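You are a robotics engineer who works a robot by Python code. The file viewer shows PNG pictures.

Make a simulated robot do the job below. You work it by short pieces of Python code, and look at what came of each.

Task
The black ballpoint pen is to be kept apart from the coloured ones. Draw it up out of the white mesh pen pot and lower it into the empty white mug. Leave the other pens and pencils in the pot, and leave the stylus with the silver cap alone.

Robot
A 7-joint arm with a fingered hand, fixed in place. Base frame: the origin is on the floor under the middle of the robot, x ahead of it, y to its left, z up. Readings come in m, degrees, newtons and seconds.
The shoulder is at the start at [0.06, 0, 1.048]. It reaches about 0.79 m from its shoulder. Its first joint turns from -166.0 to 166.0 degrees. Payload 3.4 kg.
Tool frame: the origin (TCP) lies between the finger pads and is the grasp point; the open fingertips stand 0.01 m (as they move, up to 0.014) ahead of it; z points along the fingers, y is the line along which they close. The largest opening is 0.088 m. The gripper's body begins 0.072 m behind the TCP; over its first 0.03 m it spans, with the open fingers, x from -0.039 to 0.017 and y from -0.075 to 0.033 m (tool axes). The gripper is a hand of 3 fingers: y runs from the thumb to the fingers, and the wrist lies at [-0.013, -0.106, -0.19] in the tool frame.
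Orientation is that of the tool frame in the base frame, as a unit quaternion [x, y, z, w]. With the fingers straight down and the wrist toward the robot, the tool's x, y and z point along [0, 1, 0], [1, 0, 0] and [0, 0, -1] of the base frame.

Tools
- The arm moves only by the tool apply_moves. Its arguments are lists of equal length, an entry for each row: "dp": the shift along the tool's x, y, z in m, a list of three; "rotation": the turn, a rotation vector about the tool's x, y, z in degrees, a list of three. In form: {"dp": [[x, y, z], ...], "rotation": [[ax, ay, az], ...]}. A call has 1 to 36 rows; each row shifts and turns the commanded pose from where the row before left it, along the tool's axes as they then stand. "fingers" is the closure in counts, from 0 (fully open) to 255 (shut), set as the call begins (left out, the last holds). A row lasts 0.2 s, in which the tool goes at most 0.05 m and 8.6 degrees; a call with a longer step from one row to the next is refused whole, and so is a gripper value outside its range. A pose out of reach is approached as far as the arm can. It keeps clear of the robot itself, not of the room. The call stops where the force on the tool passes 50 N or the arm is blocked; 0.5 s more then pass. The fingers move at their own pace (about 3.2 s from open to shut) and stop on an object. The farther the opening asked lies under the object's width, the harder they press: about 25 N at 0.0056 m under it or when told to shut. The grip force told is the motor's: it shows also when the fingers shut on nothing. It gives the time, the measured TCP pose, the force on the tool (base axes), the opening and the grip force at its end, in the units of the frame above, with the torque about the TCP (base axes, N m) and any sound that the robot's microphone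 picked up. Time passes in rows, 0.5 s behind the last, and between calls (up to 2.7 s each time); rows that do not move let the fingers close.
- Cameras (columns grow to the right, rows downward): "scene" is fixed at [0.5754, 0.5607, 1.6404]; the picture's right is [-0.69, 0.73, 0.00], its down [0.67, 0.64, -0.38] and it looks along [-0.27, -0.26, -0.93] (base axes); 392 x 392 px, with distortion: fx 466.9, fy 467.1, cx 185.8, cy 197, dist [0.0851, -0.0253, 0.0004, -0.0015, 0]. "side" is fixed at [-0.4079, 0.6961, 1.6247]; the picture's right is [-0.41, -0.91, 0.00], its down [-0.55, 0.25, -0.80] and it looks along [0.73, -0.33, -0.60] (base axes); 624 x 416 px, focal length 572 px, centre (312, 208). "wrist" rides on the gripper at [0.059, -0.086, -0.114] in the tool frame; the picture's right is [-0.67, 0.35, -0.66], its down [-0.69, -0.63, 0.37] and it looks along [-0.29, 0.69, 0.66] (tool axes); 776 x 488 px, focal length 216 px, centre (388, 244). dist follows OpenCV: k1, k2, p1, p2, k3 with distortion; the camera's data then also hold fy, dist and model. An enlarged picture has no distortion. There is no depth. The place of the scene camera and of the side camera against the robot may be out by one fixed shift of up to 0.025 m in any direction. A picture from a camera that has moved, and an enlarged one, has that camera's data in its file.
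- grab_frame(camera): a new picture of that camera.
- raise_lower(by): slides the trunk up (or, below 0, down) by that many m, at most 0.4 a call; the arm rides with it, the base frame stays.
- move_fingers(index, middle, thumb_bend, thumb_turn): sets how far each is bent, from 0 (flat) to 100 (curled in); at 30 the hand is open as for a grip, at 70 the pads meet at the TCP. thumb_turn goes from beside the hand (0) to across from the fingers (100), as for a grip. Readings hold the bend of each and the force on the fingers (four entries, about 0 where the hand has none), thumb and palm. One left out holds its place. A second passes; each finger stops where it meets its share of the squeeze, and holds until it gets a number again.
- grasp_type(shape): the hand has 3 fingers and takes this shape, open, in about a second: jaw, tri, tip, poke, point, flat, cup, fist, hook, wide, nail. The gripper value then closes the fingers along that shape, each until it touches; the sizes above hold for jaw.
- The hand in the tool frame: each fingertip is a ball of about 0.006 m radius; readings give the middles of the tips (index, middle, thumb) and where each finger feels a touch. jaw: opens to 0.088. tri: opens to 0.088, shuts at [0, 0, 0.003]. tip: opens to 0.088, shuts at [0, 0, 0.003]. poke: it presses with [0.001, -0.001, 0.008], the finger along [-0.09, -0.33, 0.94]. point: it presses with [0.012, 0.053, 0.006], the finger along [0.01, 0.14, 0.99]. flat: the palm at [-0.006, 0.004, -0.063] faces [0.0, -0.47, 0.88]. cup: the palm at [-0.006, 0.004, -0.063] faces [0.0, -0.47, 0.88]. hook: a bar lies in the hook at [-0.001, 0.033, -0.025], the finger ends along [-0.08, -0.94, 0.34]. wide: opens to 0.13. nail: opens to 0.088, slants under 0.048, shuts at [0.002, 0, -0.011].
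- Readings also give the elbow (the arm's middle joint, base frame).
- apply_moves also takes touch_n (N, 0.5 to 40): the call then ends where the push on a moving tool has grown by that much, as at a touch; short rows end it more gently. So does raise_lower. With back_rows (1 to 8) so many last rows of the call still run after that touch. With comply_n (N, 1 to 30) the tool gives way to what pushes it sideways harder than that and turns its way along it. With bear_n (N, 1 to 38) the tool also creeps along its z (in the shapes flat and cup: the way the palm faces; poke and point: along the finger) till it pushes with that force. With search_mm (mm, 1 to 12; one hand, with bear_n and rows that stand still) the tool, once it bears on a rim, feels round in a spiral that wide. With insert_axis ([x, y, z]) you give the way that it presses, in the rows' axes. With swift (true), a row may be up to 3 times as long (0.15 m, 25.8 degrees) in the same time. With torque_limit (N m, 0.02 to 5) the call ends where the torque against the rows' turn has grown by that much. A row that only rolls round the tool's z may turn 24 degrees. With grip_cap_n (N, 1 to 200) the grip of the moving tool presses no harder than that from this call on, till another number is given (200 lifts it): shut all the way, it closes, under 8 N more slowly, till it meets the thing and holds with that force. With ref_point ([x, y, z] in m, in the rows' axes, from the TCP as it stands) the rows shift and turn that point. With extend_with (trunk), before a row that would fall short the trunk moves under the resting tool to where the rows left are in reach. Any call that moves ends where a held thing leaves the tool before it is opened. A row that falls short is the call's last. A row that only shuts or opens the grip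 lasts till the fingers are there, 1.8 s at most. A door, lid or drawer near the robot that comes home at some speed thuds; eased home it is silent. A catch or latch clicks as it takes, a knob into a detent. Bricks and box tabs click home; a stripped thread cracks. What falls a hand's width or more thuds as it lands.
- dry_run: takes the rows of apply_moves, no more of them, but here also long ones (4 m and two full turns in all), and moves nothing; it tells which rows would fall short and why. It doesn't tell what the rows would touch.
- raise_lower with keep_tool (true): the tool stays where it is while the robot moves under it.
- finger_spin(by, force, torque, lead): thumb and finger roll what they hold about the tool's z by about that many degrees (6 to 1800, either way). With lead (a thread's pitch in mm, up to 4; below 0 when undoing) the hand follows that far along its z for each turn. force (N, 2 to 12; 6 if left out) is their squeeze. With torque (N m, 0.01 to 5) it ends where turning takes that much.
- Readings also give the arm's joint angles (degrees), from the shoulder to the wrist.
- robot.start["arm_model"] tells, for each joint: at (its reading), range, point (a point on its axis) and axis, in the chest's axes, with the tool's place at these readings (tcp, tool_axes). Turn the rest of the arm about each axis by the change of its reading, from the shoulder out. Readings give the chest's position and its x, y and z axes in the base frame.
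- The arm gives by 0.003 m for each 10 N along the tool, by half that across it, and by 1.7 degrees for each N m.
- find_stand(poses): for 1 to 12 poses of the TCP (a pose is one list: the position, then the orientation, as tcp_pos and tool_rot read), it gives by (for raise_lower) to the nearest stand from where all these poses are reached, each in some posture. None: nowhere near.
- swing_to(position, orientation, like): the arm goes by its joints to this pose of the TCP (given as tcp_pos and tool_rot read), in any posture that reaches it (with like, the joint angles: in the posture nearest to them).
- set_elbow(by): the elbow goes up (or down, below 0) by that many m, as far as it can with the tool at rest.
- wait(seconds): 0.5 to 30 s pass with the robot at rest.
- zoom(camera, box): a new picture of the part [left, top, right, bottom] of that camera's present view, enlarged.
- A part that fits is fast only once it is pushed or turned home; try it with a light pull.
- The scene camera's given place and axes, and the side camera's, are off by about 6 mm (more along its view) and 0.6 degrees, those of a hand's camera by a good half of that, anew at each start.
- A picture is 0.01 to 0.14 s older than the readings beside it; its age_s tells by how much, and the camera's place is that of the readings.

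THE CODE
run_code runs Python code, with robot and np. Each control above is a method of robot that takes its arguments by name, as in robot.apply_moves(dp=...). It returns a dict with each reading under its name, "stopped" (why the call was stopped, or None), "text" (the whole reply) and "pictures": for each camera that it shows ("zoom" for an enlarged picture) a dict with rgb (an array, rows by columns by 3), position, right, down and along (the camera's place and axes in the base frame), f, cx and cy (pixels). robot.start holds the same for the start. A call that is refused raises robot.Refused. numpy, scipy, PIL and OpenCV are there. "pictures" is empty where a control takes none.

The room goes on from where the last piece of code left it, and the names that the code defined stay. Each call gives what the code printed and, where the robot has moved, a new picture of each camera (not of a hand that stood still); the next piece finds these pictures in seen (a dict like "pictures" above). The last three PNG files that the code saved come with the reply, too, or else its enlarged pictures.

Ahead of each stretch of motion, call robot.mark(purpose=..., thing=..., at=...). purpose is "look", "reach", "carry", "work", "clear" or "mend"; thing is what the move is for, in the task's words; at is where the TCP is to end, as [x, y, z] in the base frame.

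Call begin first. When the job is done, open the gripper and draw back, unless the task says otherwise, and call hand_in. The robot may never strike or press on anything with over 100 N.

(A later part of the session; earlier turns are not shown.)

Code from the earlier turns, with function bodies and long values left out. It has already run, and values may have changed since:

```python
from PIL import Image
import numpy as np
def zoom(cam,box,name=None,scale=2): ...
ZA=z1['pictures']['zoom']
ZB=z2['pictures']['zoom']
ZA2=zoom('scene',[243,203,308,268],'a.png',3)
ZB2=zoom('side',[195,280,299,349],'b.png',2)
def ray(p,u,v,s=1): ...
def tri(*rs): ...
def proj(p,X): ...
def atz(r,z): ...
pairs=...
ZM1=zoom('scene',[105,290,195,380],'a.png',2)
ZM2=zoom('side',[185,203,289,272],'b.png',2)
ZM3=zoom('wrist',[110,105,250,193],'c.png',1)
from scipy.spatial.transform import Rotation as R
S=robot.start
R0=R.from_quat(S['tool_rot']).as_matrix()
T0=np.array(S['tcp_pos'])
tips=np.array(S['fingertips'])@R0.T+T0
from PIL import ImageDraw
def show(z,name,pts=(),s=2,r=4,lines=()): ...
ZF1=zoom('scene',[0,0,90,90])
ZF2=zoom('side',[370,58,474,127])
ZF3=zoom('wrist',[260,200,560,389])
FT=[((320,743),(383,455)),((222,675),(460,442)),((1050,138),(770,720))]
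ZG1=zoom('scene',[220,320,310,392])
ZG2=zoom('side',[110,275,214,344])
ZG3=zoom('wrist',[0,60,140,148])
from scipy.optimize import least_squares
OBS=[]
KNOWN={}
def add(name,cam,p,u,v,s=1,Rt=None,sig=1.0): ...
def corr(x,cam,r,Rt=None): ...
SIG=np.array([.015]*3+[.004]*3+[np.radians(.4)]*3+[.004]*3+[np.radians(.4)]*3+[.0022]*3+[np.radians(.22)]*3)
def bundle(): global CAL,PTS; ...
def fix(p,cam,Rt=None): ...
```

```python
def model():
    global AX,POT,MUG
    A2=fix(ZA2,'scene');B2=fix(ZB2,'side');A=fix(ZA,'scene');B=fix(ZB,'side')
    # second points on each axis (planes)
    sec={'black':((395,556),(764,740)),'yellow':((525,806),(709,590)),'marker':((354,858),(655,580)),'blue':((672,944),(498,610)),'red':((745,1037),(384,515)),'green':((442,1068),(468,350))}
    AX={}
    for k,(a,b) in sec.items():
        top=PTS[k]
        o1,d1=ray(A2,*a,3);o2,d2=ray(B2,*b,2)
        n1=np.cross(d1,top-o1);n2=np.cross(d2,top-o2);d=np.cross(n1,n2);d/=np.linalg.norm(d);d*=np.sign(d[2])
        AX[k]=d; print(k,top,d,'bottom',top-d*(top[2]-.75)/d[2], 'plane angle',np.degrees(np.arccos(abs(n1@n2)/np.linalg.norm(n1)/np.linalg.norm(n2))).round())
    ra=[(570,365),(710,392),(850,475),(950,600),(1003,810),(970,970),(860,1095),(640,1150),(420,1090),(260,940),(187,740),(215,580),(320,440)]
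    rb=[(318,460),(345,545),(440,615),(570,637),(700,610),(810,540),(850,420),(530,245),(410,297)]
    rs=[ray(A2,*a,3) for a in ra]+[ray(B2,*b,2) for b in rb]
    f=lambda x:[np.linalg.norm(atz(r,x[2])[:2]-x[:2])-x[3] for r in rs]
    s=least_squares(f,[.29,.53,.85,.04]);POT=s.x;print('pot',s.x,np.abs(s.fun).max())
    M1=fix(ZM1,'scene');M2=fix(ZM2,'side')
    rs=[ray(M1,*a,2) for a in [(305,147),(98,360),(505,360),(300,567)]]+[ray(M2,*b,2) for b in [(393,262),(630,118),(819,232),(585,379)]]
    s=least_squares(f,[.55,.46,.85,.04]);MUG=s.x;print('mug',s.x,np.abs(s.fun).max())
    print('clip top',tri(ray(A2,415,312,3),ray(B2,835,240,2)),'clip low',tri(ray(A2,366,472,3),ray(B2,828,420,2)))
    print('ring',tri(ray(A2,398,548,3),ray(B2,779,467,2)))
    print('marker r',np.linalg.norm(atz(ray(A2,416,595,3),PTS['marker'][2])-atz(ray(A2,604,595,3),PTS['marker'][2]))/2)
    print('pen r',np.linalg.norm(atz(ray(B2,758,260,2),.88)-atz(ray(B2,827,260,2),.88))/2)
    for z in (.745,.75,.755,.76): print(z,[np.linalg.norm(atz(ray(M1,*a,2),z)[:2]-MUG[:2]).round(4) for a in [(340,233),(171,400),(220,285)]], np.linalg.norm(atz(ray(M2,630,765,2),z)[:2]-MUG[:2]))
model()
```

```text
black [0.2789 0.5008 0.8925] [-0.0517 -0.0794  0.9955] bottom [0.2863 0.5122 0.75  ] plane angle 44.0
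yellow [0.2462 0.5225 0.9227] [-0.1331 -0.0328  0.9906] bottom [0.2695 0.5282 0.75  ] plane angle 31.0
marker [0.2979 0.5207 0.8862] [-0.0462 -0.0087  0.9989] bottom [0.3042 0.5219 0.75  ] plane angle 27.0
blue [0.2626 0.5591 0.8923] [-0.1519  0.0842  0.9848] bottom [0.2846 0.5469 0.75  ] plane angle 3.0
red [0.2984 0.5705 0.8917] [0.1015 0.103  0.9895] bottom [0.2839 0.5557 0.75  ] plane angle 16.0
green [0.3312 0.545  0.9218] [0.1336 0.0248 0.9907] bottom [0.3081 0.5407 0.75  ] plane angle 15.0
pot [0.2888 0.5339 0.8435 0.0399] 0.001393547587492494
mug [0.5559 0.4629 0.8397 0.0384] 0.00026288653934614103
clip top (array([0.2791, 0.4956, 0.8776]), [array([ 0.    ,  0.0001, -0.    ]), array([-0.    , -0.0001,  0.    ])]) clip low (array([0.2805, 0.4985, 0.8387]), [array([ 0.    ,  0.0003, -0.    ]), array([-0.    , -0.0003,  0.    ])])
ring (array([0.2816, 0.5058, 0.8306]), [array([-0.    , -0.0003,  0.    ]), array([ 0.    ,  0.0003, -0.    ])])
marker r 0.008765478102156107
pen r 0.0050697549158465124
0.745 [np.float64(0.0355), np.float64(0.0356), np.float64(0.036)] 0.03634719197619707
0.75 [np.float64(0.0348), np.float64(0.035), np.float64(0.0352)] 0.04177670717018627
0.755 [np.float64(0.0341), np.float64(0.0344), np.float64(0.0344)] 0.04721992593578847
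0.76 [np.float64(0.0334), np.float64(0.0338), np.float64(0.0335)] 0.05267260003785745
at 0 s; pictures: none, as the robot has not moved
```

```python
from scipy.spatial.transform import Slerp
def unit(v): v=np.array(v,float); return v/np.linalg.norm(v)
def graspframe(d,phi,skew):
    y=np.array([np.cos(np.radians(phi)),np.sin(np.radians(phi)),0]); y=unit(y-d*(y@d))
    z0=np.cross(d,y); a=np.radians(skew)
    z=z0*np.cos(a)-d*np.sin(a); x=np.cross(y,z)
    return np.column_stack([x,y,z])
def rows(p0,Ra,poses):
    dp=[];rot=[]
    for p,Rb in poses:
        dp.append((Ra.T@(p-p0)).tolist()); rot.append(np.degrees(R.from_matrix(Ra.T@Rb).as_rotvec()).tolist()); p0,Ra=p,Rb
    return dp,rot
def bez(P,t):
    P=[np.array(p,float) for p in P]
    while len(P)>1: P=[a*(1-t)+b*t for a,b in zip(P[:-1],P[1:])]
    return P[0]
def ease(n,ramp=3):
    w=np.array([min(1,(i+.7)/ramp,(n-i-.3)/ramp) for i in range(n)]); return np.cumsum(w)/w.sum()
def curve(P,Ra,Rb,n,r0=0,r1=1,ramp=3):
    ts=np.linspace(0,1,300); Q=np.array([bez(P,t) for t in ts]); L=np.r_[0,np.cumsum(np.linalg.norm(np.diff(Q,axis=0),axis=1))]; L/=L[-1]
    sl=Slerp([0,1],R.from_matrix([Ra,Rb]))
    return [(bez(P,np.interp(s,L,ts)),sl(np.clip((s-r0)/(r1-r0),0,1)).as_matrix()) for s in ease(n,ramp)]
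def pose(r): return np.array(r['tcp_pos']),R.from_quat(r['tool_rot']).as_matrix()
d=AX['black']; RG=graspframe(d,-15,17)
def penat(z,k='black'): return PTS[k]-AX[k]*(PTS[k][2]-z)/AX[k][2]
PG=penat(0.867)-RG@np.array([-0.001,0,0.003])
PRE=PG-RG[:,2]*0.05
print(RG,PG,PRE,'wrist',PRE+RG@[-.013,-.106,-.19])
path=curve([T0,T0+[-0.04,0.16,-0.08],PRE-RG[:,2]*0.07+[0,0,0.03],PRE],R0,RG,15,0,.95)
dp,rot=rows(T0,R0,path)
print(np.linalg.norm(dp,axis=1),np.linalg.norm(rot,axis=1))
az=np.radians(55); lean=np.radians(12)
dm=np.array([np.cos(az)*np.sin(lean),np.sin(az)*np.sin(lean),np.cos(lean)])
RM=graspframe(dm,-35,17); PM=np.array([MUG[0],MUG[1],.75])+dm*.122
dp2,rot2=rows(T0,R0,path+[(PG,RG),(PG+d*.08,RG),(PG+d*.16,RG),((PG+PM)/2+[0,-.03,.16],RG),(PM+[0,0,.13],RM),(PM,RM)])
print(robot.dry_run(dp=dp2,rotation=rot2)['text'])
sc=fix(S['pictures']['scene'],'scene'); sd=fix(S['pictures']['side'],'side')
print('table edge',atz(ray(sc,0,193),.742),atz(ray(sc,391,184),.742))
print('mast',tri(ray(sc,246,2),ray(sd,553,385)))
for z in (.78,.82,.86): print(atz(ray(sc,180,78),z),atz(ray(sd,448,290),z))
```

```text
[[ 0.026   0.9648  0.2616]
 [ 0.2054 -0.2613  0.9432]
 [ 0.9783  0.0292 -0.2049]] [0.2795 0.5002 0.8686] [0.2664 0.4531 0.8788] wrist [0.1141 0.2989 0.902 ]
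[0.0079 0.0193 0.0306 0.034  0.034  0.034  0.034  0.034  0.034  0.034
 0.034  0.034  0.0306 0.0193 0.0079] [1.5686 3.8094 6.0502 6.7224 6.7224 6.7224 6.7224 6.7224 6.7224 6.7224
 6.7224 6.7224 6.0502 1.21   0.    ]
would fall short: row 11, 12, 13, 14, 15, 16, 17, 18 (row 11: the arm would meet the robot's body; short by 0.023 m and 4.0 degrees; another posture of the arm reaches the last pose; with extend_with the robot looks for a place from which the rows are in reach)
fingertips at the last pose, as now bent (base frame): [[0.614, 0.458, 0.873], [0.611, 0.453, 0.86], [0.531, 0.512, 0.869]]
table edge [0.5579 0.0466 0.742 ] [-0.0133  0.6183  0.742 ]
mast (array([-0.0664,  0.1534,  0.8749]), [array([ 0.    ,  0.0001, -0.0001]), array([-0.    , -0.0001,  0.0001])])
[0.1163 0.1354 0.78  ] [0.2426 0.1145 0.78  ]
[0.1375 0.1558 0.82  ] [0.2116 0.1429 0.82  ]
[0.1587 0.1762 0.86  ] [0.1806 0.1713 0.86  ]
at 0 s; pictures: scene, wrist, side
```

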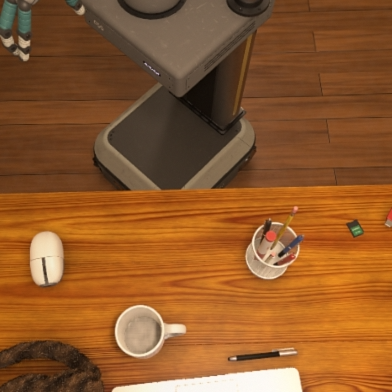

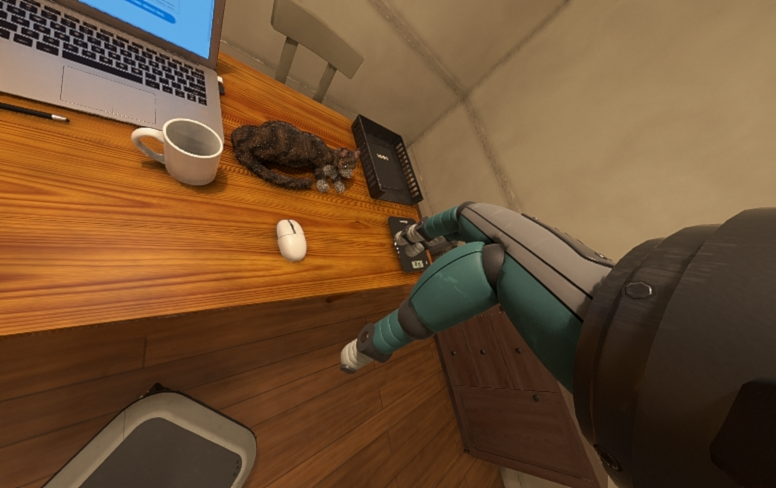

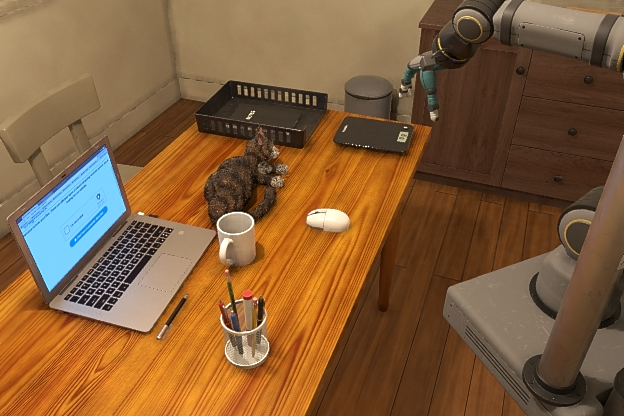

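```python
def mk(phi,skew,back=0.05,zg=0.867):
    RG=graspframe(AX['black'],phi,skew); PG=penat(zg)-RG@np.array([-0.001,0,0.003]); return RG,PG,PG-RG[:,2]*back
for phi in (-15,-25,-35):
  for skew in (17,30,45):
    RG,PG,PRE=mk(phi,skew)
    path=curve([T0,T0+[0,0.18,-0.05],PRE-RG[:,2]*0.03+[0.02,0,0.06],PRE],R0,RG,15,0,1)
    dp,rot=rows(T0,R0,path+[(PG,RG),(PG+d*.08,RG),(PG+d*.16,RG)])
    print(phi,skew,robot.dry_run(dp=dp,rotation=rot)['text'].split('\n')[0])
    q=R.from_matrix(RG).as_quat().tolist()
    print('   ',robot.find_stand(poses=[PRE.tolist()+q,PG.tolist()+q,(PG+d*.15).tolist()+q])['text'])
```

```text
-15 17 would fall short: row 11, 13, 14, 15, 16, 17, 18 (row 11: the arm would meet the robot's body; short by 0.022 m and 4.0 degrees; another posture of the arm reaches the last pose; with extend_with the robot looks for a place from which the rows are in reach)
    by: 0.0
-15 30 would fall short: row 10, 14, 15, 16, 17 (row 10: joint 7 at its end (1 is at the shoulder); short by 0.013 m and 2.0 degrees; another posture of the arm reaches the last pose; with extend_with the robot looks for a place from which the rows are in reach)
    by: 0.0
-15 45 every row is in reach
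    by: 0.0
-25 17 would fall short: row 10, 11, 12, 13, 14, 15, 16, 17, 18 (row 10: joint 1, 7 at its end (1 is at the shoulder); short by 0.031 m and 6.0 degrees; another posture of the arm reaches the last pose; with extend_with the robot looks for a place from which the rows are in reach)
    by: 0.0
-25 30 would fall short: row 14, 15, 16, 17 (row 14: joint 5, 7 at its end (1 is at the shoulder); short by 0.019 m and 3.0 degrees; another posture of the arm reaches the last pose; with extend_with the robot looks for a place from which the rows are in reach)
    by: 0.0
-25 45 every row is in reach
    by: 0.0
-35 17 would fall short: row 9, 10, 11, 12, 13, 14, 15, 16, 17, 18 (row 9: joint 1, 7 at its end (1 is at the shoulder); short by 0.013 m and 2.0 degrees; another posture of the arm reaches the last pose; with extend_with the robot looks for a place from which the rows are in reach)
    by: 0.0
-35 30 would fall short: row 10, 11, 12, 13, 14, 15, 16, 17, 18 (row 10: the arm would meet the robot's body; short by 0.007 m and 1.0 degrees; another posture of the arm reaches the last pose; with extend_with the robot looks for a place from which the rows are in reach)
    by: 0.0
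-35 45 would fall short: row 14, 15 (row 14: joint 6, 7 at its end (1 is at the shoulder); short by 0.007 m and 1.0 degrees; another posture of the arm reaches the last pose; with extend_with the robot looks for a place from which the rows are in reach)
    by: 0.0
at 0 s; pictures: scene, wrist, side
```

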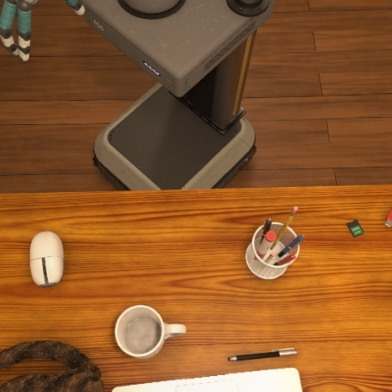

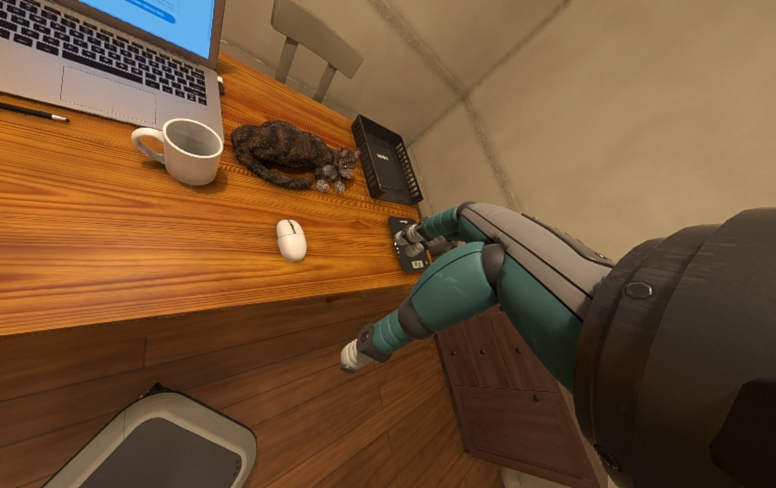

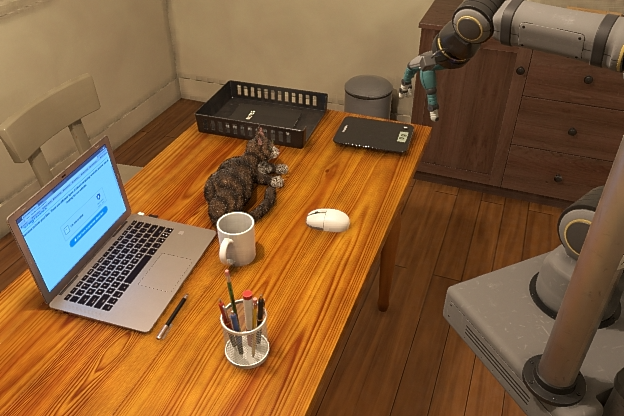

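```python
AM=S['arm_model']; Q0=np.array(AM['at']); LIM=np.array(AM['range']); AP=np.array(AM['point']); AA=np.array([unit(a) for a in AM['axis']])
CP=np.array(S['chest position']); CA=np.array(S['chest axes']).T
def fk(q,full=False):
    Rm=np.eye(3);t=np.zeros(3);J=[];Ax=[]
    for i in range(7):
        J.append(CA@(Rm@AP[i]+t)+CP);Ax.append(CA@Rm@AA[i])
        Ri=R.from_rotvec(AA[i]*np.radians(q[i]-Q0[i])).as_matrix()
        t=t+Rm@(AP[i]-Ri@AP[i]);Rm=Rm@Ri
    p=CA@(Rm@np.array(AM['tcp'])+t)+CP; Rt=CA@Rm@np.array(AM['tool_axes']).T
    return (p,Rt,np.array(J),np.array(Ax)) if full else (p,Rt)
def ik(p,Rt,q,qref=None,it=80):
    q=np.array(q,float)
    for k in range(it):
        pp,RR,J,Ax=fk(q,True)
        e=np.r_[p-pp,0.3*R.from_matrix(Rt@RR.T).as_rotvec()]
        Jm=np.vstack([np.cross(Ax,pp-J).T,0.3*Ax.T])
        Ji=Jm.T@np.linalg.inv(Jm@Jm.T+1e-5*np.eye(6))
        dq=np.degrees(Ji@e)
        if qref is not None and k<it-10: dq+=0.3*(np.eye(7)-Ji@Jm)@(qref-q)
        dq*=min(1,15/max(1e-9,np.abs(dq).max())); q=np.clip(q+dq,LIM[:,0],LIM[:,1])
        if qref is None and np.linalg.norm(e)<1e-5: break
    return q,np.linalg.norm(e)
print(fk(Q0))
RG,PG,PRE=mk(-15,17)
rng=np.random.default_rng(0); sols=[]
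for i in range(30):
    q,e=ik(PRE,RG,rng.uniform(LIM[:,0],LIM[:,1])*.7,Q0)
    if e<1e-3 and not any(np.abs(q-s).max()<5 for s in sols): sols.append(q); print(q.round(0),np.linalg.norm(q-Q0).round(),'elbow',fk(q,True)[2][3])
```

```text
(array([0.3746, 0.1495, 1.1425]), array([[-0.0002,  1.    ,  0.0001],
       [ 1.    ,  0.0002,  0.0005],
       [ 0.0005,  0.0001, -1.    ]]))
[ 37. -84. 120. 123.  58. -27. 120.] 196.0 elbow [-0.1309  0.1818  1.057 ]
[-60.  49.  19. 123.  37. -82.  64.] 174.0 elbow [0.1589 0.1951 1.1935]
[-53.  51.  25. 123.  34. -85.  60.] 174.0 elbow [0.1803 0.1878 1.1867]
at 0 s; pictures: none, as the robot has not moved
```

```python
def mugpose(phi,lean_deg,skew=17):
    az=np.radians(phi+90); lean=np.radians(lean_deg)
    dm=np.array([np.cos(az)*np.sin(lean),np.sin(az)*np.sin(lean),np.cos(lean)])
    return np.array([MUG[0],MUG[1],.75])+dm*.122, graspframe(dm,phi,skew)
for skew in (17,25):
  RG,PG,PRE=mk(-15,skew)
  for qr in ([-60,49,19,123,37,-82,64],[-75,49,0,123,37,-82,64],[-35,55,45,123,20,-85,50],[-95,50,-20,123,50,-70,80]):
    qr=np.array(qr,float); qp,e=ik(PRE,RG,qr,qr)
    n=18
    path=[fk(Q0+(qp-Q0)*s) for s in ease(n)]
    path=[(p,R.from_matrix(r).as_matrix()) for p,r in path]; path[-1]=(PRE,RG)
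    PM,RM=mugpose(-35,10,skew)
    rest=[(PG,RG),(PG+d*.08,RG),(PG+d*.15,RG),(PM+[0,0,.13],RM),(PM,RM)]
    dp,rot=rows(T0,R0,path+rest)
    print(skew,qp.round(),np.linalg.norm(dp,axis=1)[:n].max().round(3),np.linalg.norm(rot,axis=1)[:n].max().round(1),robot.dry_run(dp=dp,rotation=rot)['text'].split('\n')[0])
  print(np.array([p for p,_ in path]))
  q=qp
  for p,r in rest:
    q,e=ik(p,r,q); print('  ',q.round(),round(e,4))
```

```text
17 [-60.  49.  19. 123.  37. -82.  64.] 0.05 7.5 every row is in reach
17 [-73.  47.   6. 123.  42. -77.  71.] 0.05 7.7 every row is in reach
17 [-37.  60.  41. 123.  24. -92.  48.] 0.052 7.0 every row is in reach
17 [-96.  48. -16. 123.  49. -66.  82.] 0.05 7.9 every row is in reach
[[0.3774 0.161  1.1376]
 [0.3825 0.189  1.126 ]
 [0.3864 0.2327 1.1084]
 [0.3858 0.2791 1.0895]
 [0.3813 0.3221 1.071 ]
 [0.374  0.3608 1.0522]
 [0.365  0.3945 1.0328]
 [0.3549 0.4229 1.0124]
 [0.3444 0.4457 0.9912]
 [0.3338 0.4628 0.9694]
 [0.3234 0.4742 0.9479]
 [0.3133 0.48   0.9274]
 [0.3036 0.4808 0.9093]
 [0.2941 0.4773 0.8945]
 [0.2846 0.4703 0.8842]
 [0.2754 0.4618 0.8794]
 [0.2692 0.4557 0.8786]
 [0.2664 0.4531 0.8788]]
   [-94.  54. -16. 110.  51. -61.  77.] 0.0
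   [-97.  38. -19. 119.  52. -57.  69.] 0.0
   [-99.  24. -21. 122.  55. -52.  58.] 0.0
   [-67.  53. -27.  68. 107. -23.  -1.] 0.0
   [-72.  73. -37.  64.  96. -19.  28.] 0.0
25 [-59.  42.  21. 124.  43. -73.  55.] 0.048 7.2 every row is in reach
25 [-73.  40.   6. 124.  47. -67.  62.] 0.048 7.4 every row is in reach
25 [-35.  54.  45. 124.  32. -84.  40.] 0.051 7.0 every row is in reach
25 [-97.  42. -17. 124.  52. -57.  72.] 0.048 7.5 every row is in reach
[[0.3768 0.1606 1.1378]
 [0.3804 0.1875 1.1267]
 [0.3825 0.2295 1.11  ]
 [0.3803 0.2742 1.0923]
 [0.3745 0.3156 1.075 ]
 [0.3662 0.3531 1.0577]
 [0.3564 0.3861 1.0399]
 [0.3458 0.4143 1.0212]
 [0.3349 0.4374 1.0016]
 [0.3242 0.4552 0.9813]
 [0.3139 0.4678 0.9608]
 [0.3043 0.4752 0.9409]
 [0.2954 0.4777 0.9226]
 [0.2872 0.4759 0.9069]
 [0.2796 0.4705 0.8951]
 [0.273  0.4631 0.8883]
 [0.2686 0.4576 0.8863]
 [0.2668 0.4552 0.8859]]
   [-95.  50. -17. 112.  54. -53.  68.] 0.0
   [-97.  33. -20. 118.  57. -48.  58.] 0.0
   [-100.   20.  -22.  121.   63.  -45.   44.] 0.0
   [-60.  52. -16.  62. 121. -30. -26.] 0.0
   [-66.  69. -27.  60. 112. -22.  -2.] 0.0
at 0 s; pictures: scene, wrist, side
```

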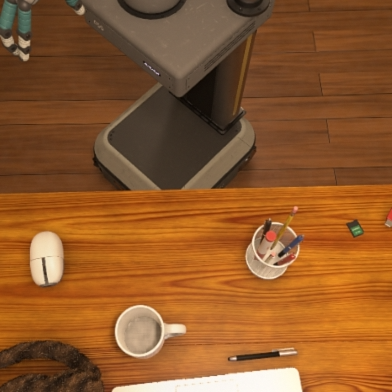

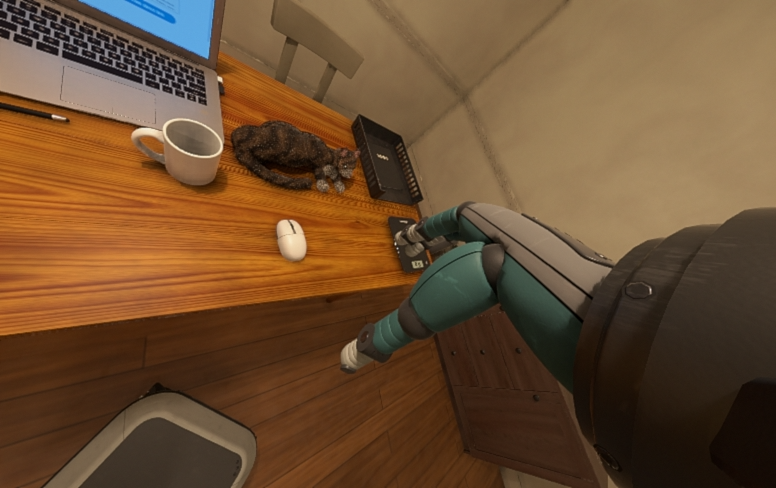

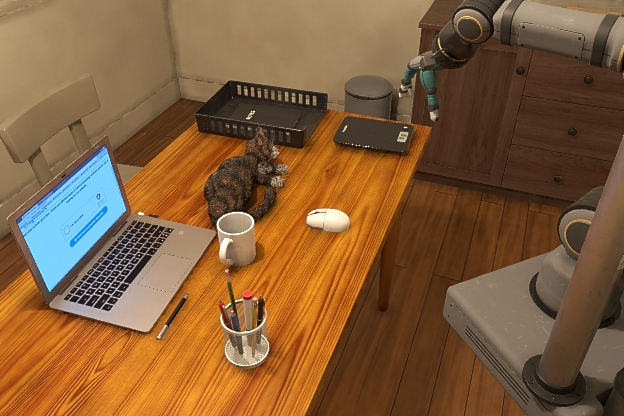

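```python
SKEW=20
RG,PG,PRE=mk(-15,SKEW,0.045)
qr=np.array([-70,46,8,123,42,-76,66.]); qp,e=ik(PRE,RG,qr,qr); print(qp)
def ikpos(p,q):
    q=q.copy()
    for k in range(40):
        pp,RR,J,Ax=fk(q,True); Jm=np.cross(Ax,pp-J).T[:,:4]
        q[:4]+=np.degrees(np.linalg.pinv(Jm)@(p-pp))*.7
    return q
n=17
cp=curve([T0,T0+[0.0,0.14,-0.06],PRE-RG[:,2]*0.03+[0.01,0,0.06],PRE],R0,RG,n)
path=[]
for (p,_),s in zip(cp,ease(n)):
    q=ikpos(p,Q0+(qp-Q0)*s); r=R.from_matrix(fk(q)[1]).as_matrix(); path.append((p,r))
    print(p,q.round(),np.degrees(R.from_matrix(r.T@RG).magnitude()).round(1),fk(q,True)[2][5])
path[-1]=(PRE,RG)
PM,RM=mugpose(-35,10,SKEW)
rest=[(PG,RG),(PG+d*.08,RG),(PG+d*.15,RG),(PM+[0,0,.13],RM),(PM,RM)]
dp,rot=rows(T0,R0,path+rest)
print(np.linalg.norm(dp,axis=1),np.linalg.norm(rot,axis=1))
print(robot.dry_run(dp=dp,rotation=rot)['text'])
```

```text
[-70.1397  45.1271   9.2548 122.4517  42.5233 -73.9111  65.8931]
[0.3741 0.1556 1.1405] [-17. -22.  12. 113. -14.  55.  34.] 74.4 [0.2656 0.1358 1.3283]
[0.3734 0.1708 1.1335] [-19. -24.  11. 116. -12.  50.  35.] 70.1 [0.2609 0.135  1.3164]
[0.3708 0.1945 1.1214] [-21. -25.  10. 121.  -8.  42.  37.] 63.4 [0.2545 0.1345 1.2954]
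[0.3662 0.2201 1.1069] [-24. -25.   9. 126.  -4.  33.  40.] 56.2 [0.2484 0.1359 1.2696]
[0.3601 0.2448 1.0916] [-27. -25.   8. 131.  -0.  24.  42.] 49.3 [0.2429 0.1398 1.2421]
[0.3529 0.2687 1.0755] [-31. -23.   7. 135.   4.  14.  44.] 42.9 [0.2371 0.1465 1.2137]
[0.3447 0.2918 1.0587] [-34. -21.   7. 139.   8.   5.  46.] 37.1 [0.2307 0.1561 1.1852]
[0.3359 0.3142 1.0413] [-38. -17.   7. 141.  12.  -4.  49.] 32.0 [0.2232 0.168  1.157 ]
[0.3264 0.3359 1.0233] [-41. -11.   8. 143.  16. -13.  51.] 27.5 [0.2143 0.1821 1.1292]
[0.3166 0.3568 1.0047] [-46.  -5.   8. 143.  20. -22.  53.] 23.5 [0.2037 0.1979 1.1017]
[0.3066 0.3771 0.9855] [-50.   2.   8. 143.  24. -31.  55.] 20.0 [0.1913 0.215  1.074 ]
[0.2965 0.3967 0.9655] [-54.  10.   9. 141.  28. -40.  58.] 16.6 [0.177  0.2331 1.0455]
[0.2867 0.4154 0.9446] [-59.  18.   9. 138.  32. -49.  60.] 13.0 [0.1612 0.2521 1.0151]
[0.2777 0.433  0.9225] [-63.  27.   9. 134.  36. -58.  62.] 9.0 [0.1441 0.2716 0.9818]
[0.271  0.4476 0.9011] [-67.  36.   9. 129.  39. -67.  64.] 4.7 [0.1285 0.2898 0.948 ]
[0.2683 0.4556 0.8866] [-69.  42.   9. 124.  42. -72.  65.] 1.5 [0.1192 0.3013 0.924 ]
[0.2678 0.4584 0.8802] [-70.  45.   9. 122.  43. -74.  66.] 0.0 [0.1158 0.3061 0.9134]
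[0.0069 0.0168 0.0267 0.0297 0.0297 0.0297 0.0297 0.0297 0.0297 0.0297
 0.0297 0.0297 0.0297 0.0297 0.0267 0.0168 0.0069 0.045  0.08   0.07
 0.297  0.13  ] [ 2.0755  4.6879  7.2265  7.6879  7.2632  6.764   6.2097  5.6316  5.0597
  4.5214  4.0585  3.7505  3.7178  4.072   4.3349  3.2316  1.4823  0.
  0.      0.     25.1665  0.    ]
every row is in reach
fingertips at the last pose, as now bent (base frame): [[0.612, 0.455, 0.874], [0.609, 0.449, 0.861], [0.529, 0.509, 0.87]]
at 0 s; pictures: scene, wrist, side
```

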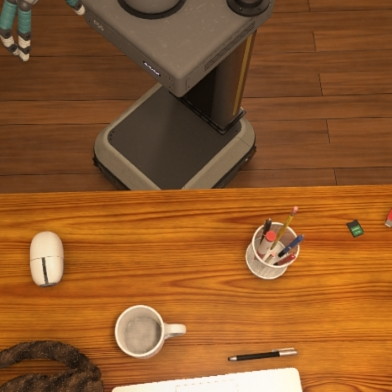

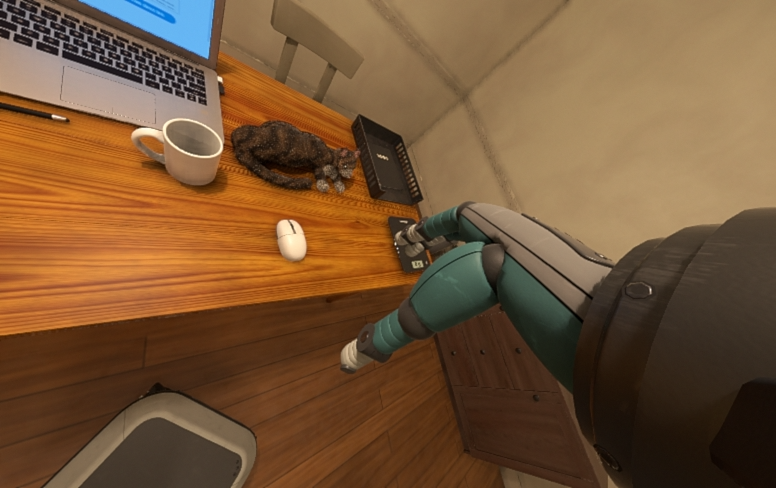

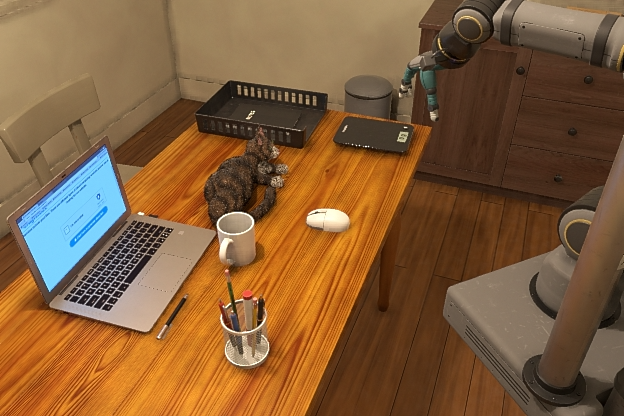

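```python
robot.mark(purpose='reach',thing='black ballpoint pen',at=PG.tolist())
dp,rot=rows(T0,R0,path)
r=robot.apply_moves(dp=dp,rotation=rot,fingers=178)
print(r['text'])
CMD=(PRE.copy(),RG.copy())
P1,R1=pose(r); print(P1-PRE,np.degrees(R.from_matrix(R1.T@RG).as_rotvec()))
r1=r
```

```text
clock: 4.6
tcp_pos: [0.2686, 0.4577, 0.8799]
tool_rot: [0.623, 0.491, 0.491, -0.361]
ft_force: [0.0, 0.5, 0.5]
ft_torque: [0.0, 0.01, -0.03]
opening: 0.0267
gripper_force: 0.1
shape: jaw
bend: [58.0, 58.0, 58.0, 100.0]
finger forces: [0.0, 0.0, 0.0, 0.1, 0.0, 0.0]
fingertips: [[0.0055, 0.0182, 0.003], [-0.0089, 0.019, 0.0038], [0.0007, -0.0197, 0.0016]]
joint angles: [-62.9, 45.9, 16.1, 122.9, 39.7, -76.8, 62.5]
elbow: [0.1464, 0.1908, 1.203]
joints allow a turn about the tool's z of: [300.0, -200.0]
trunk travel left (down, up): [-0.521, 0.069]
chest position: [-0.0009, 0.0013, 1.0475]
chest axes: [[1.0, 0.0, 0.0006], [0.0, 1.0, -0.0013], [-0.0006, 0.0013, 1.0]]
[ 0.0008 -0.0007 -0.0003] [-0.1599  0.1024  0.2267]
at 5 s; pictures: scene, wrist, side
```

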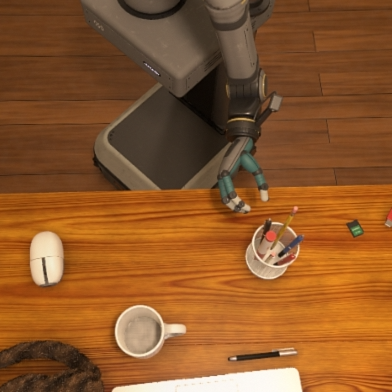

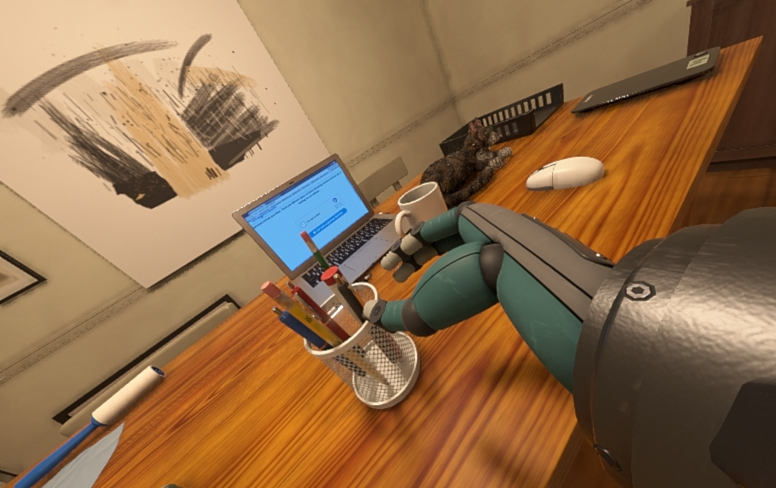

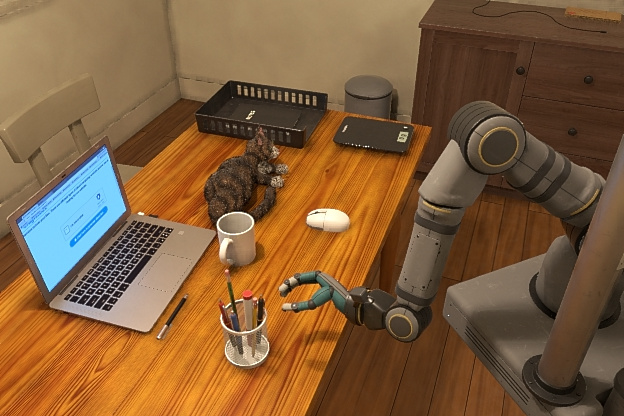

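```python
tips1=np.array(r1['fingertips'])@R1.T+P1
tops=[PTS[k] for k in ('black','yellow','marker','blue','red','green')]
H1=zoom('scene',[218,170,283,235]); show(fix(H1,'scene'),'a.png',list(tips1)+tops,3)
H2=zoom('side',[230,260,334,329]); show(fix(H2,'side'),'b.png',list(tips1)+tops,2)
H3=zoom('wrist',[245,222,445,348]); show(fix(H3,'wrist',R1),'c.png',list(tips1)+tops,2)
```

```text
at 5 s; pictures: a.png, b.png, c.png
```

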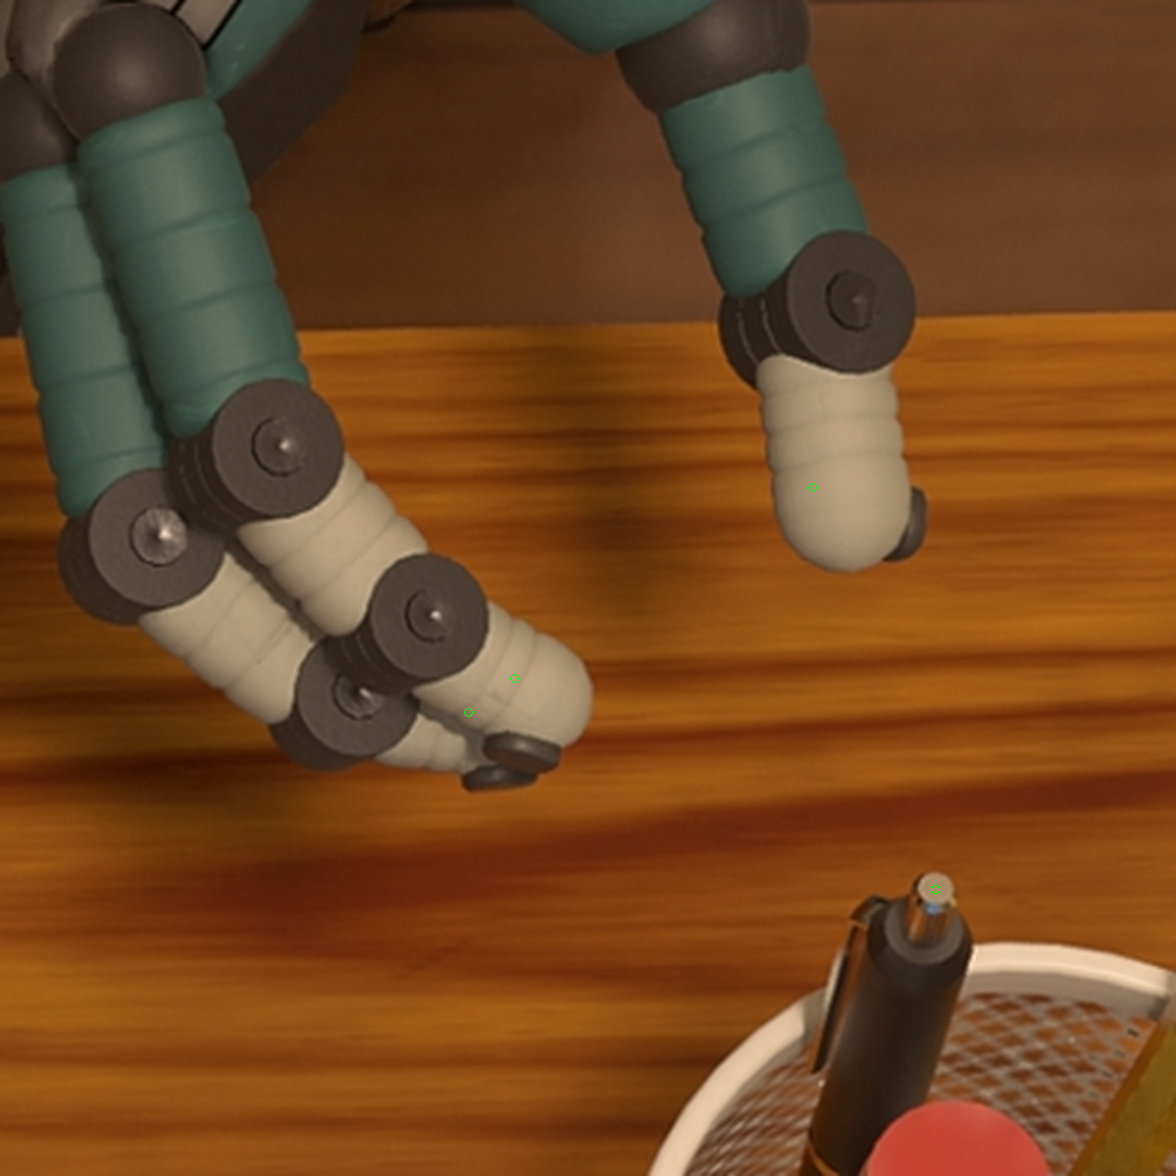

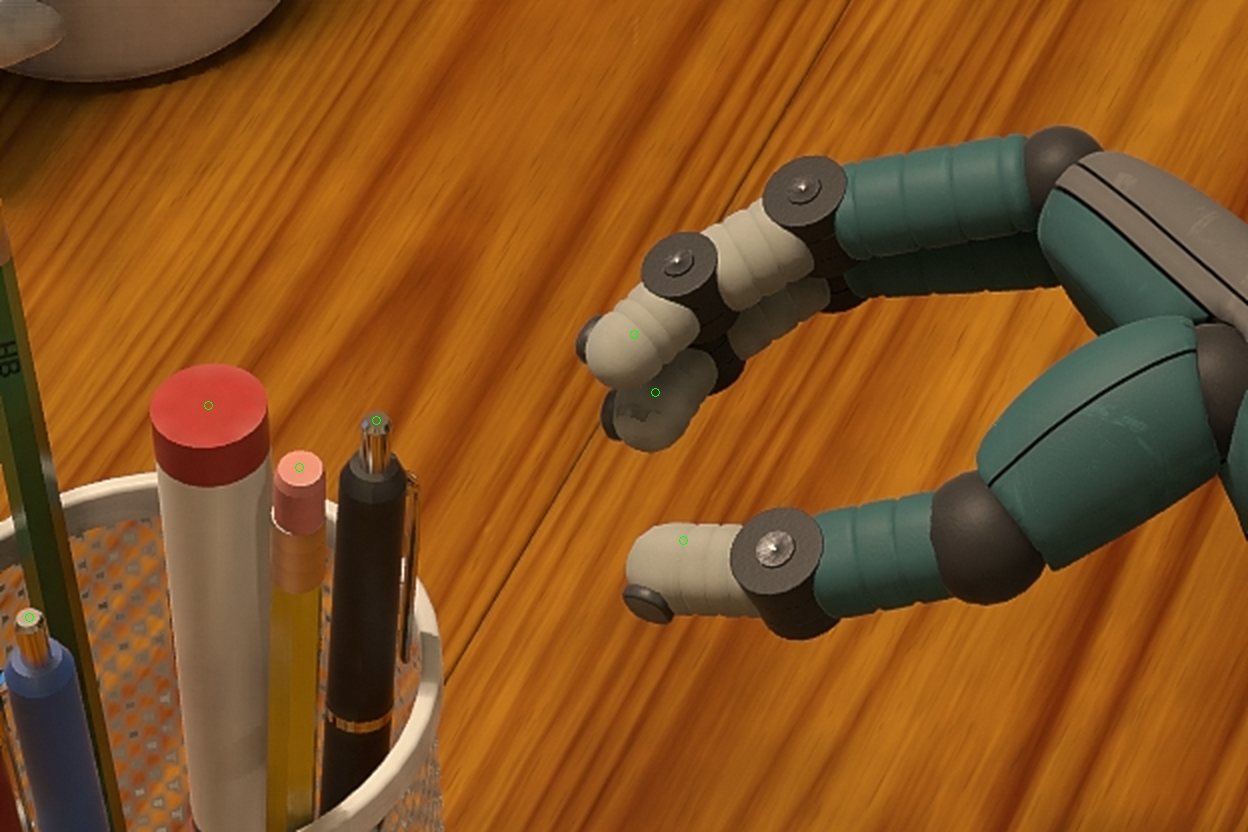

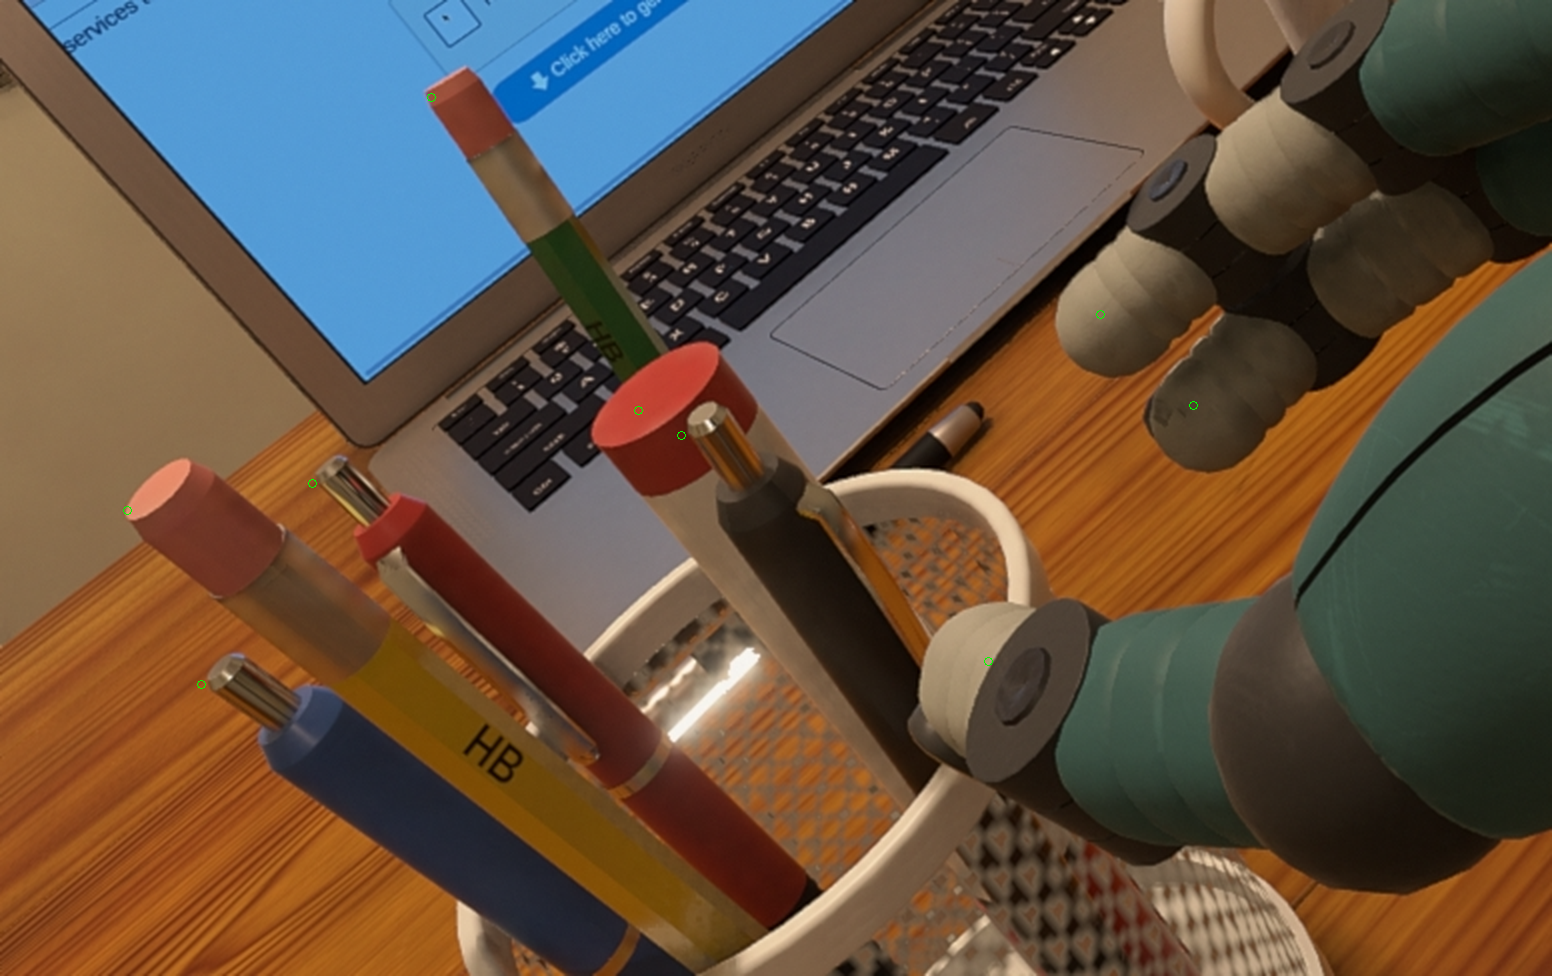

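```python
for i in range(3): KNOWN[f'tip1_{i}']=tips1[i]
add('tip1_0','scene',H1,535,693,3,sig=1.2);add('tip1_2','scene',H1,842,504,3,sig=1.2)
add('tip1_0','side',H2,623,351,2,sig=1.2);add('tip1_1','side',H2,650,415,2,sig=1.2);add('tip1_2','side',H2,669,567,2,sig=1.2)
add('tip1_0','wrist',H3,1114,319,2,R1);add('tip1_1','wrist',H3,1205,412,2,R1)
for k,uv in dict(black=(705,418),yellow=(159,489),marker=(657,396),blue=(226,668),red=(331,467),green=(448,81)).items(): add(k,'wrist',H3,*uv,2,R1)
add('pad','wrist',H3,884,388,2,R1,3)
bundle(); model()
d=AX['black']
RG2,PG2,_=mk(-15,SKEW,zg=PTS['black'][2]-0.0255)
print('PG2',PG2,'shift in tool',R1.T@(PG2-P1),np.degrees(R.from_matrix(R1.T@RG2).as_rotvec()))
tp=np.array(r1['fingertips'])@R1.T+PG2
for k,rad in (('black',.005),('marker',.0088),('yellow',.004)):
    print(k,[round(float(np.linalg.norm(np.cross(t-PTS[k],AX[k]))-rad-.0065),4) for t in tp])
print(tp)
L=[[PTS['black'],PTS['black']-d*.14]]
show(fix(H3,'wrist',R1),'c.png',list(tips1)+list(tp),2,lines=L)
show(fix(ZB,'side'),'b.png',list(tp)+[PTS['black']-d*s for s in (.13,.14,.15)],3,lines=L)
```

```text
cost 24.960751921133156 
 [[-0.0586  0.5756 -0.6046]
 [-1.2402  0.4297  1.5069]
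 [ 1.0803  0.2768 -0.1027]
 [ 1.2246 -0.2762 -1.6682]
 [ 0.1072 -0.3664  0.891 ]
 [ 1.2767 -0.2559  1.02  ]
 [-0.2993 -0.1856 -0.0052]] [-0.0009  0.0086 -0.0091]
black [0.2799 0.4981 0.8943] [0.0003 0.0002 0.0003]
blue [0.2637 0.5558 0.8941] [0.0003 0.0003 0.0004]
dot [0.4326 0.6703 0.7568] [0.0005 0.0007 0.0008]
green [0.3318 0.542  0.9237] [0.0004 0.0003 0.0004]
marker [0.2987 0.5179 0.8882] [0.0003 0.0003 0.0003]
mug [0.555  0.4615 0.8431] [0.0007 0.0007 0.0011]
notch [0.5012 0.6113 0.757 ] [0.0005 0.0007 0.0009]
pad [0.4956 0.6293 0.7573] [0.0005 0.0007 0.0009]
red [0.2993 0.5672 0.8938] [0.0004 0.0003 0.0004]
yellow [0.2474 0.5196 0.9241] [0.0003 0.0003 0.0004]
[('tip0_0', 'wrist', 1.1), ('tip0_2', 'wrist', 1.2), ('mug', 'wrist', 2.9), ('tip1_1', 'side', 0.8), ('tip1_2', 'side', 0.9)]
black [0.2799 0.4981 0.8943] [-0.056  -0.0806  0.9952] bottom [0.288  0.5098 0.75  ] plane angle 44.0
yellow [0.2474 0.5196 0.9241] [-0.1369 -0.0341  0.99  ] bottom [0.2715 0.5255 0.75  ] plane angle 31.0
marker [0.2987 0.5179 0.8882] [-0.0504 -0.0095  0.9987] bottom [0.3057 0.5192 0.75  ] plane angle 27.0
blue [0.2637 0.5558 0.8941] [-0.1456  0.0819  0.9859] bottom [0.285  0.5439 0.75  ] plane angle 3.0
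red [0.2993 0.5672 0.8938] [0.0978 0.1026 0.9899] bottom [0.2851 0.5523 0.75  ] plane angle 16.0
green [0.3318 0.542  0.9237] [0.1322 0.0238 0.9909] bottom [0.3086 0.5378 0.75  ] plane angle 15.0
pot [0.2899 0.531  0.8461 0.0396] 0.001408162579674646
mug [0.555  0.4611 0.8438 0.0382] 0.0002484960244756723
clip top (array([0.2803, 0.493 , 0.8798]), [array([ 0.,  0., -0.]), array([-0., -0.,  0.])]) clip low (array([0.2817, 0.4959, 0.8413]), [array([ 0.    ,  0.0003, -0.    ]), array([-0.    , -0.0003,  0.    ])])
ring (array([0.2829, 0.5032, 0.8334]), [array([-0.    , -0.0003,  0.    ]), array([ 0.    ,  0.0003, -0.    ])])
marker r 0.008696270617784873
pen r 0.005042056136293055
0.745 [np.float64(0.0357), np.float64(0.0359), np.float64(0.0364)] 0.030386957283622864
0.75 [np.float64(0.035), np.float64(0.0353), np.float64(0.0356)] 0.0358491527908761
0.755 [np.float64(0.0343), np.float64(0.0347), np.float64(0.0348)] 0.04133510157673217
0.76 [np.float64(0.0336), np.float64(0.0341), np.float64(0.034)] 0.04683645772859311
PG2 [0.2806 0.4977 0.8706] shift in tool [0.0017 0.001  0.0427] [-0.2397  0.2328  0.0205]
black [0.0068, 0.0076, 0.0082]
marker [0.0055, 0.0088, 0.0246]
yellow [0.0403, 0.0409, 0.0079]
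[[0.2991 0.4972 0.8757]
 [0.2996 0.494  0.8616]
 [0.262  0.5044 0.8702]]
at 5 s; pictures: c.png, b.png
```

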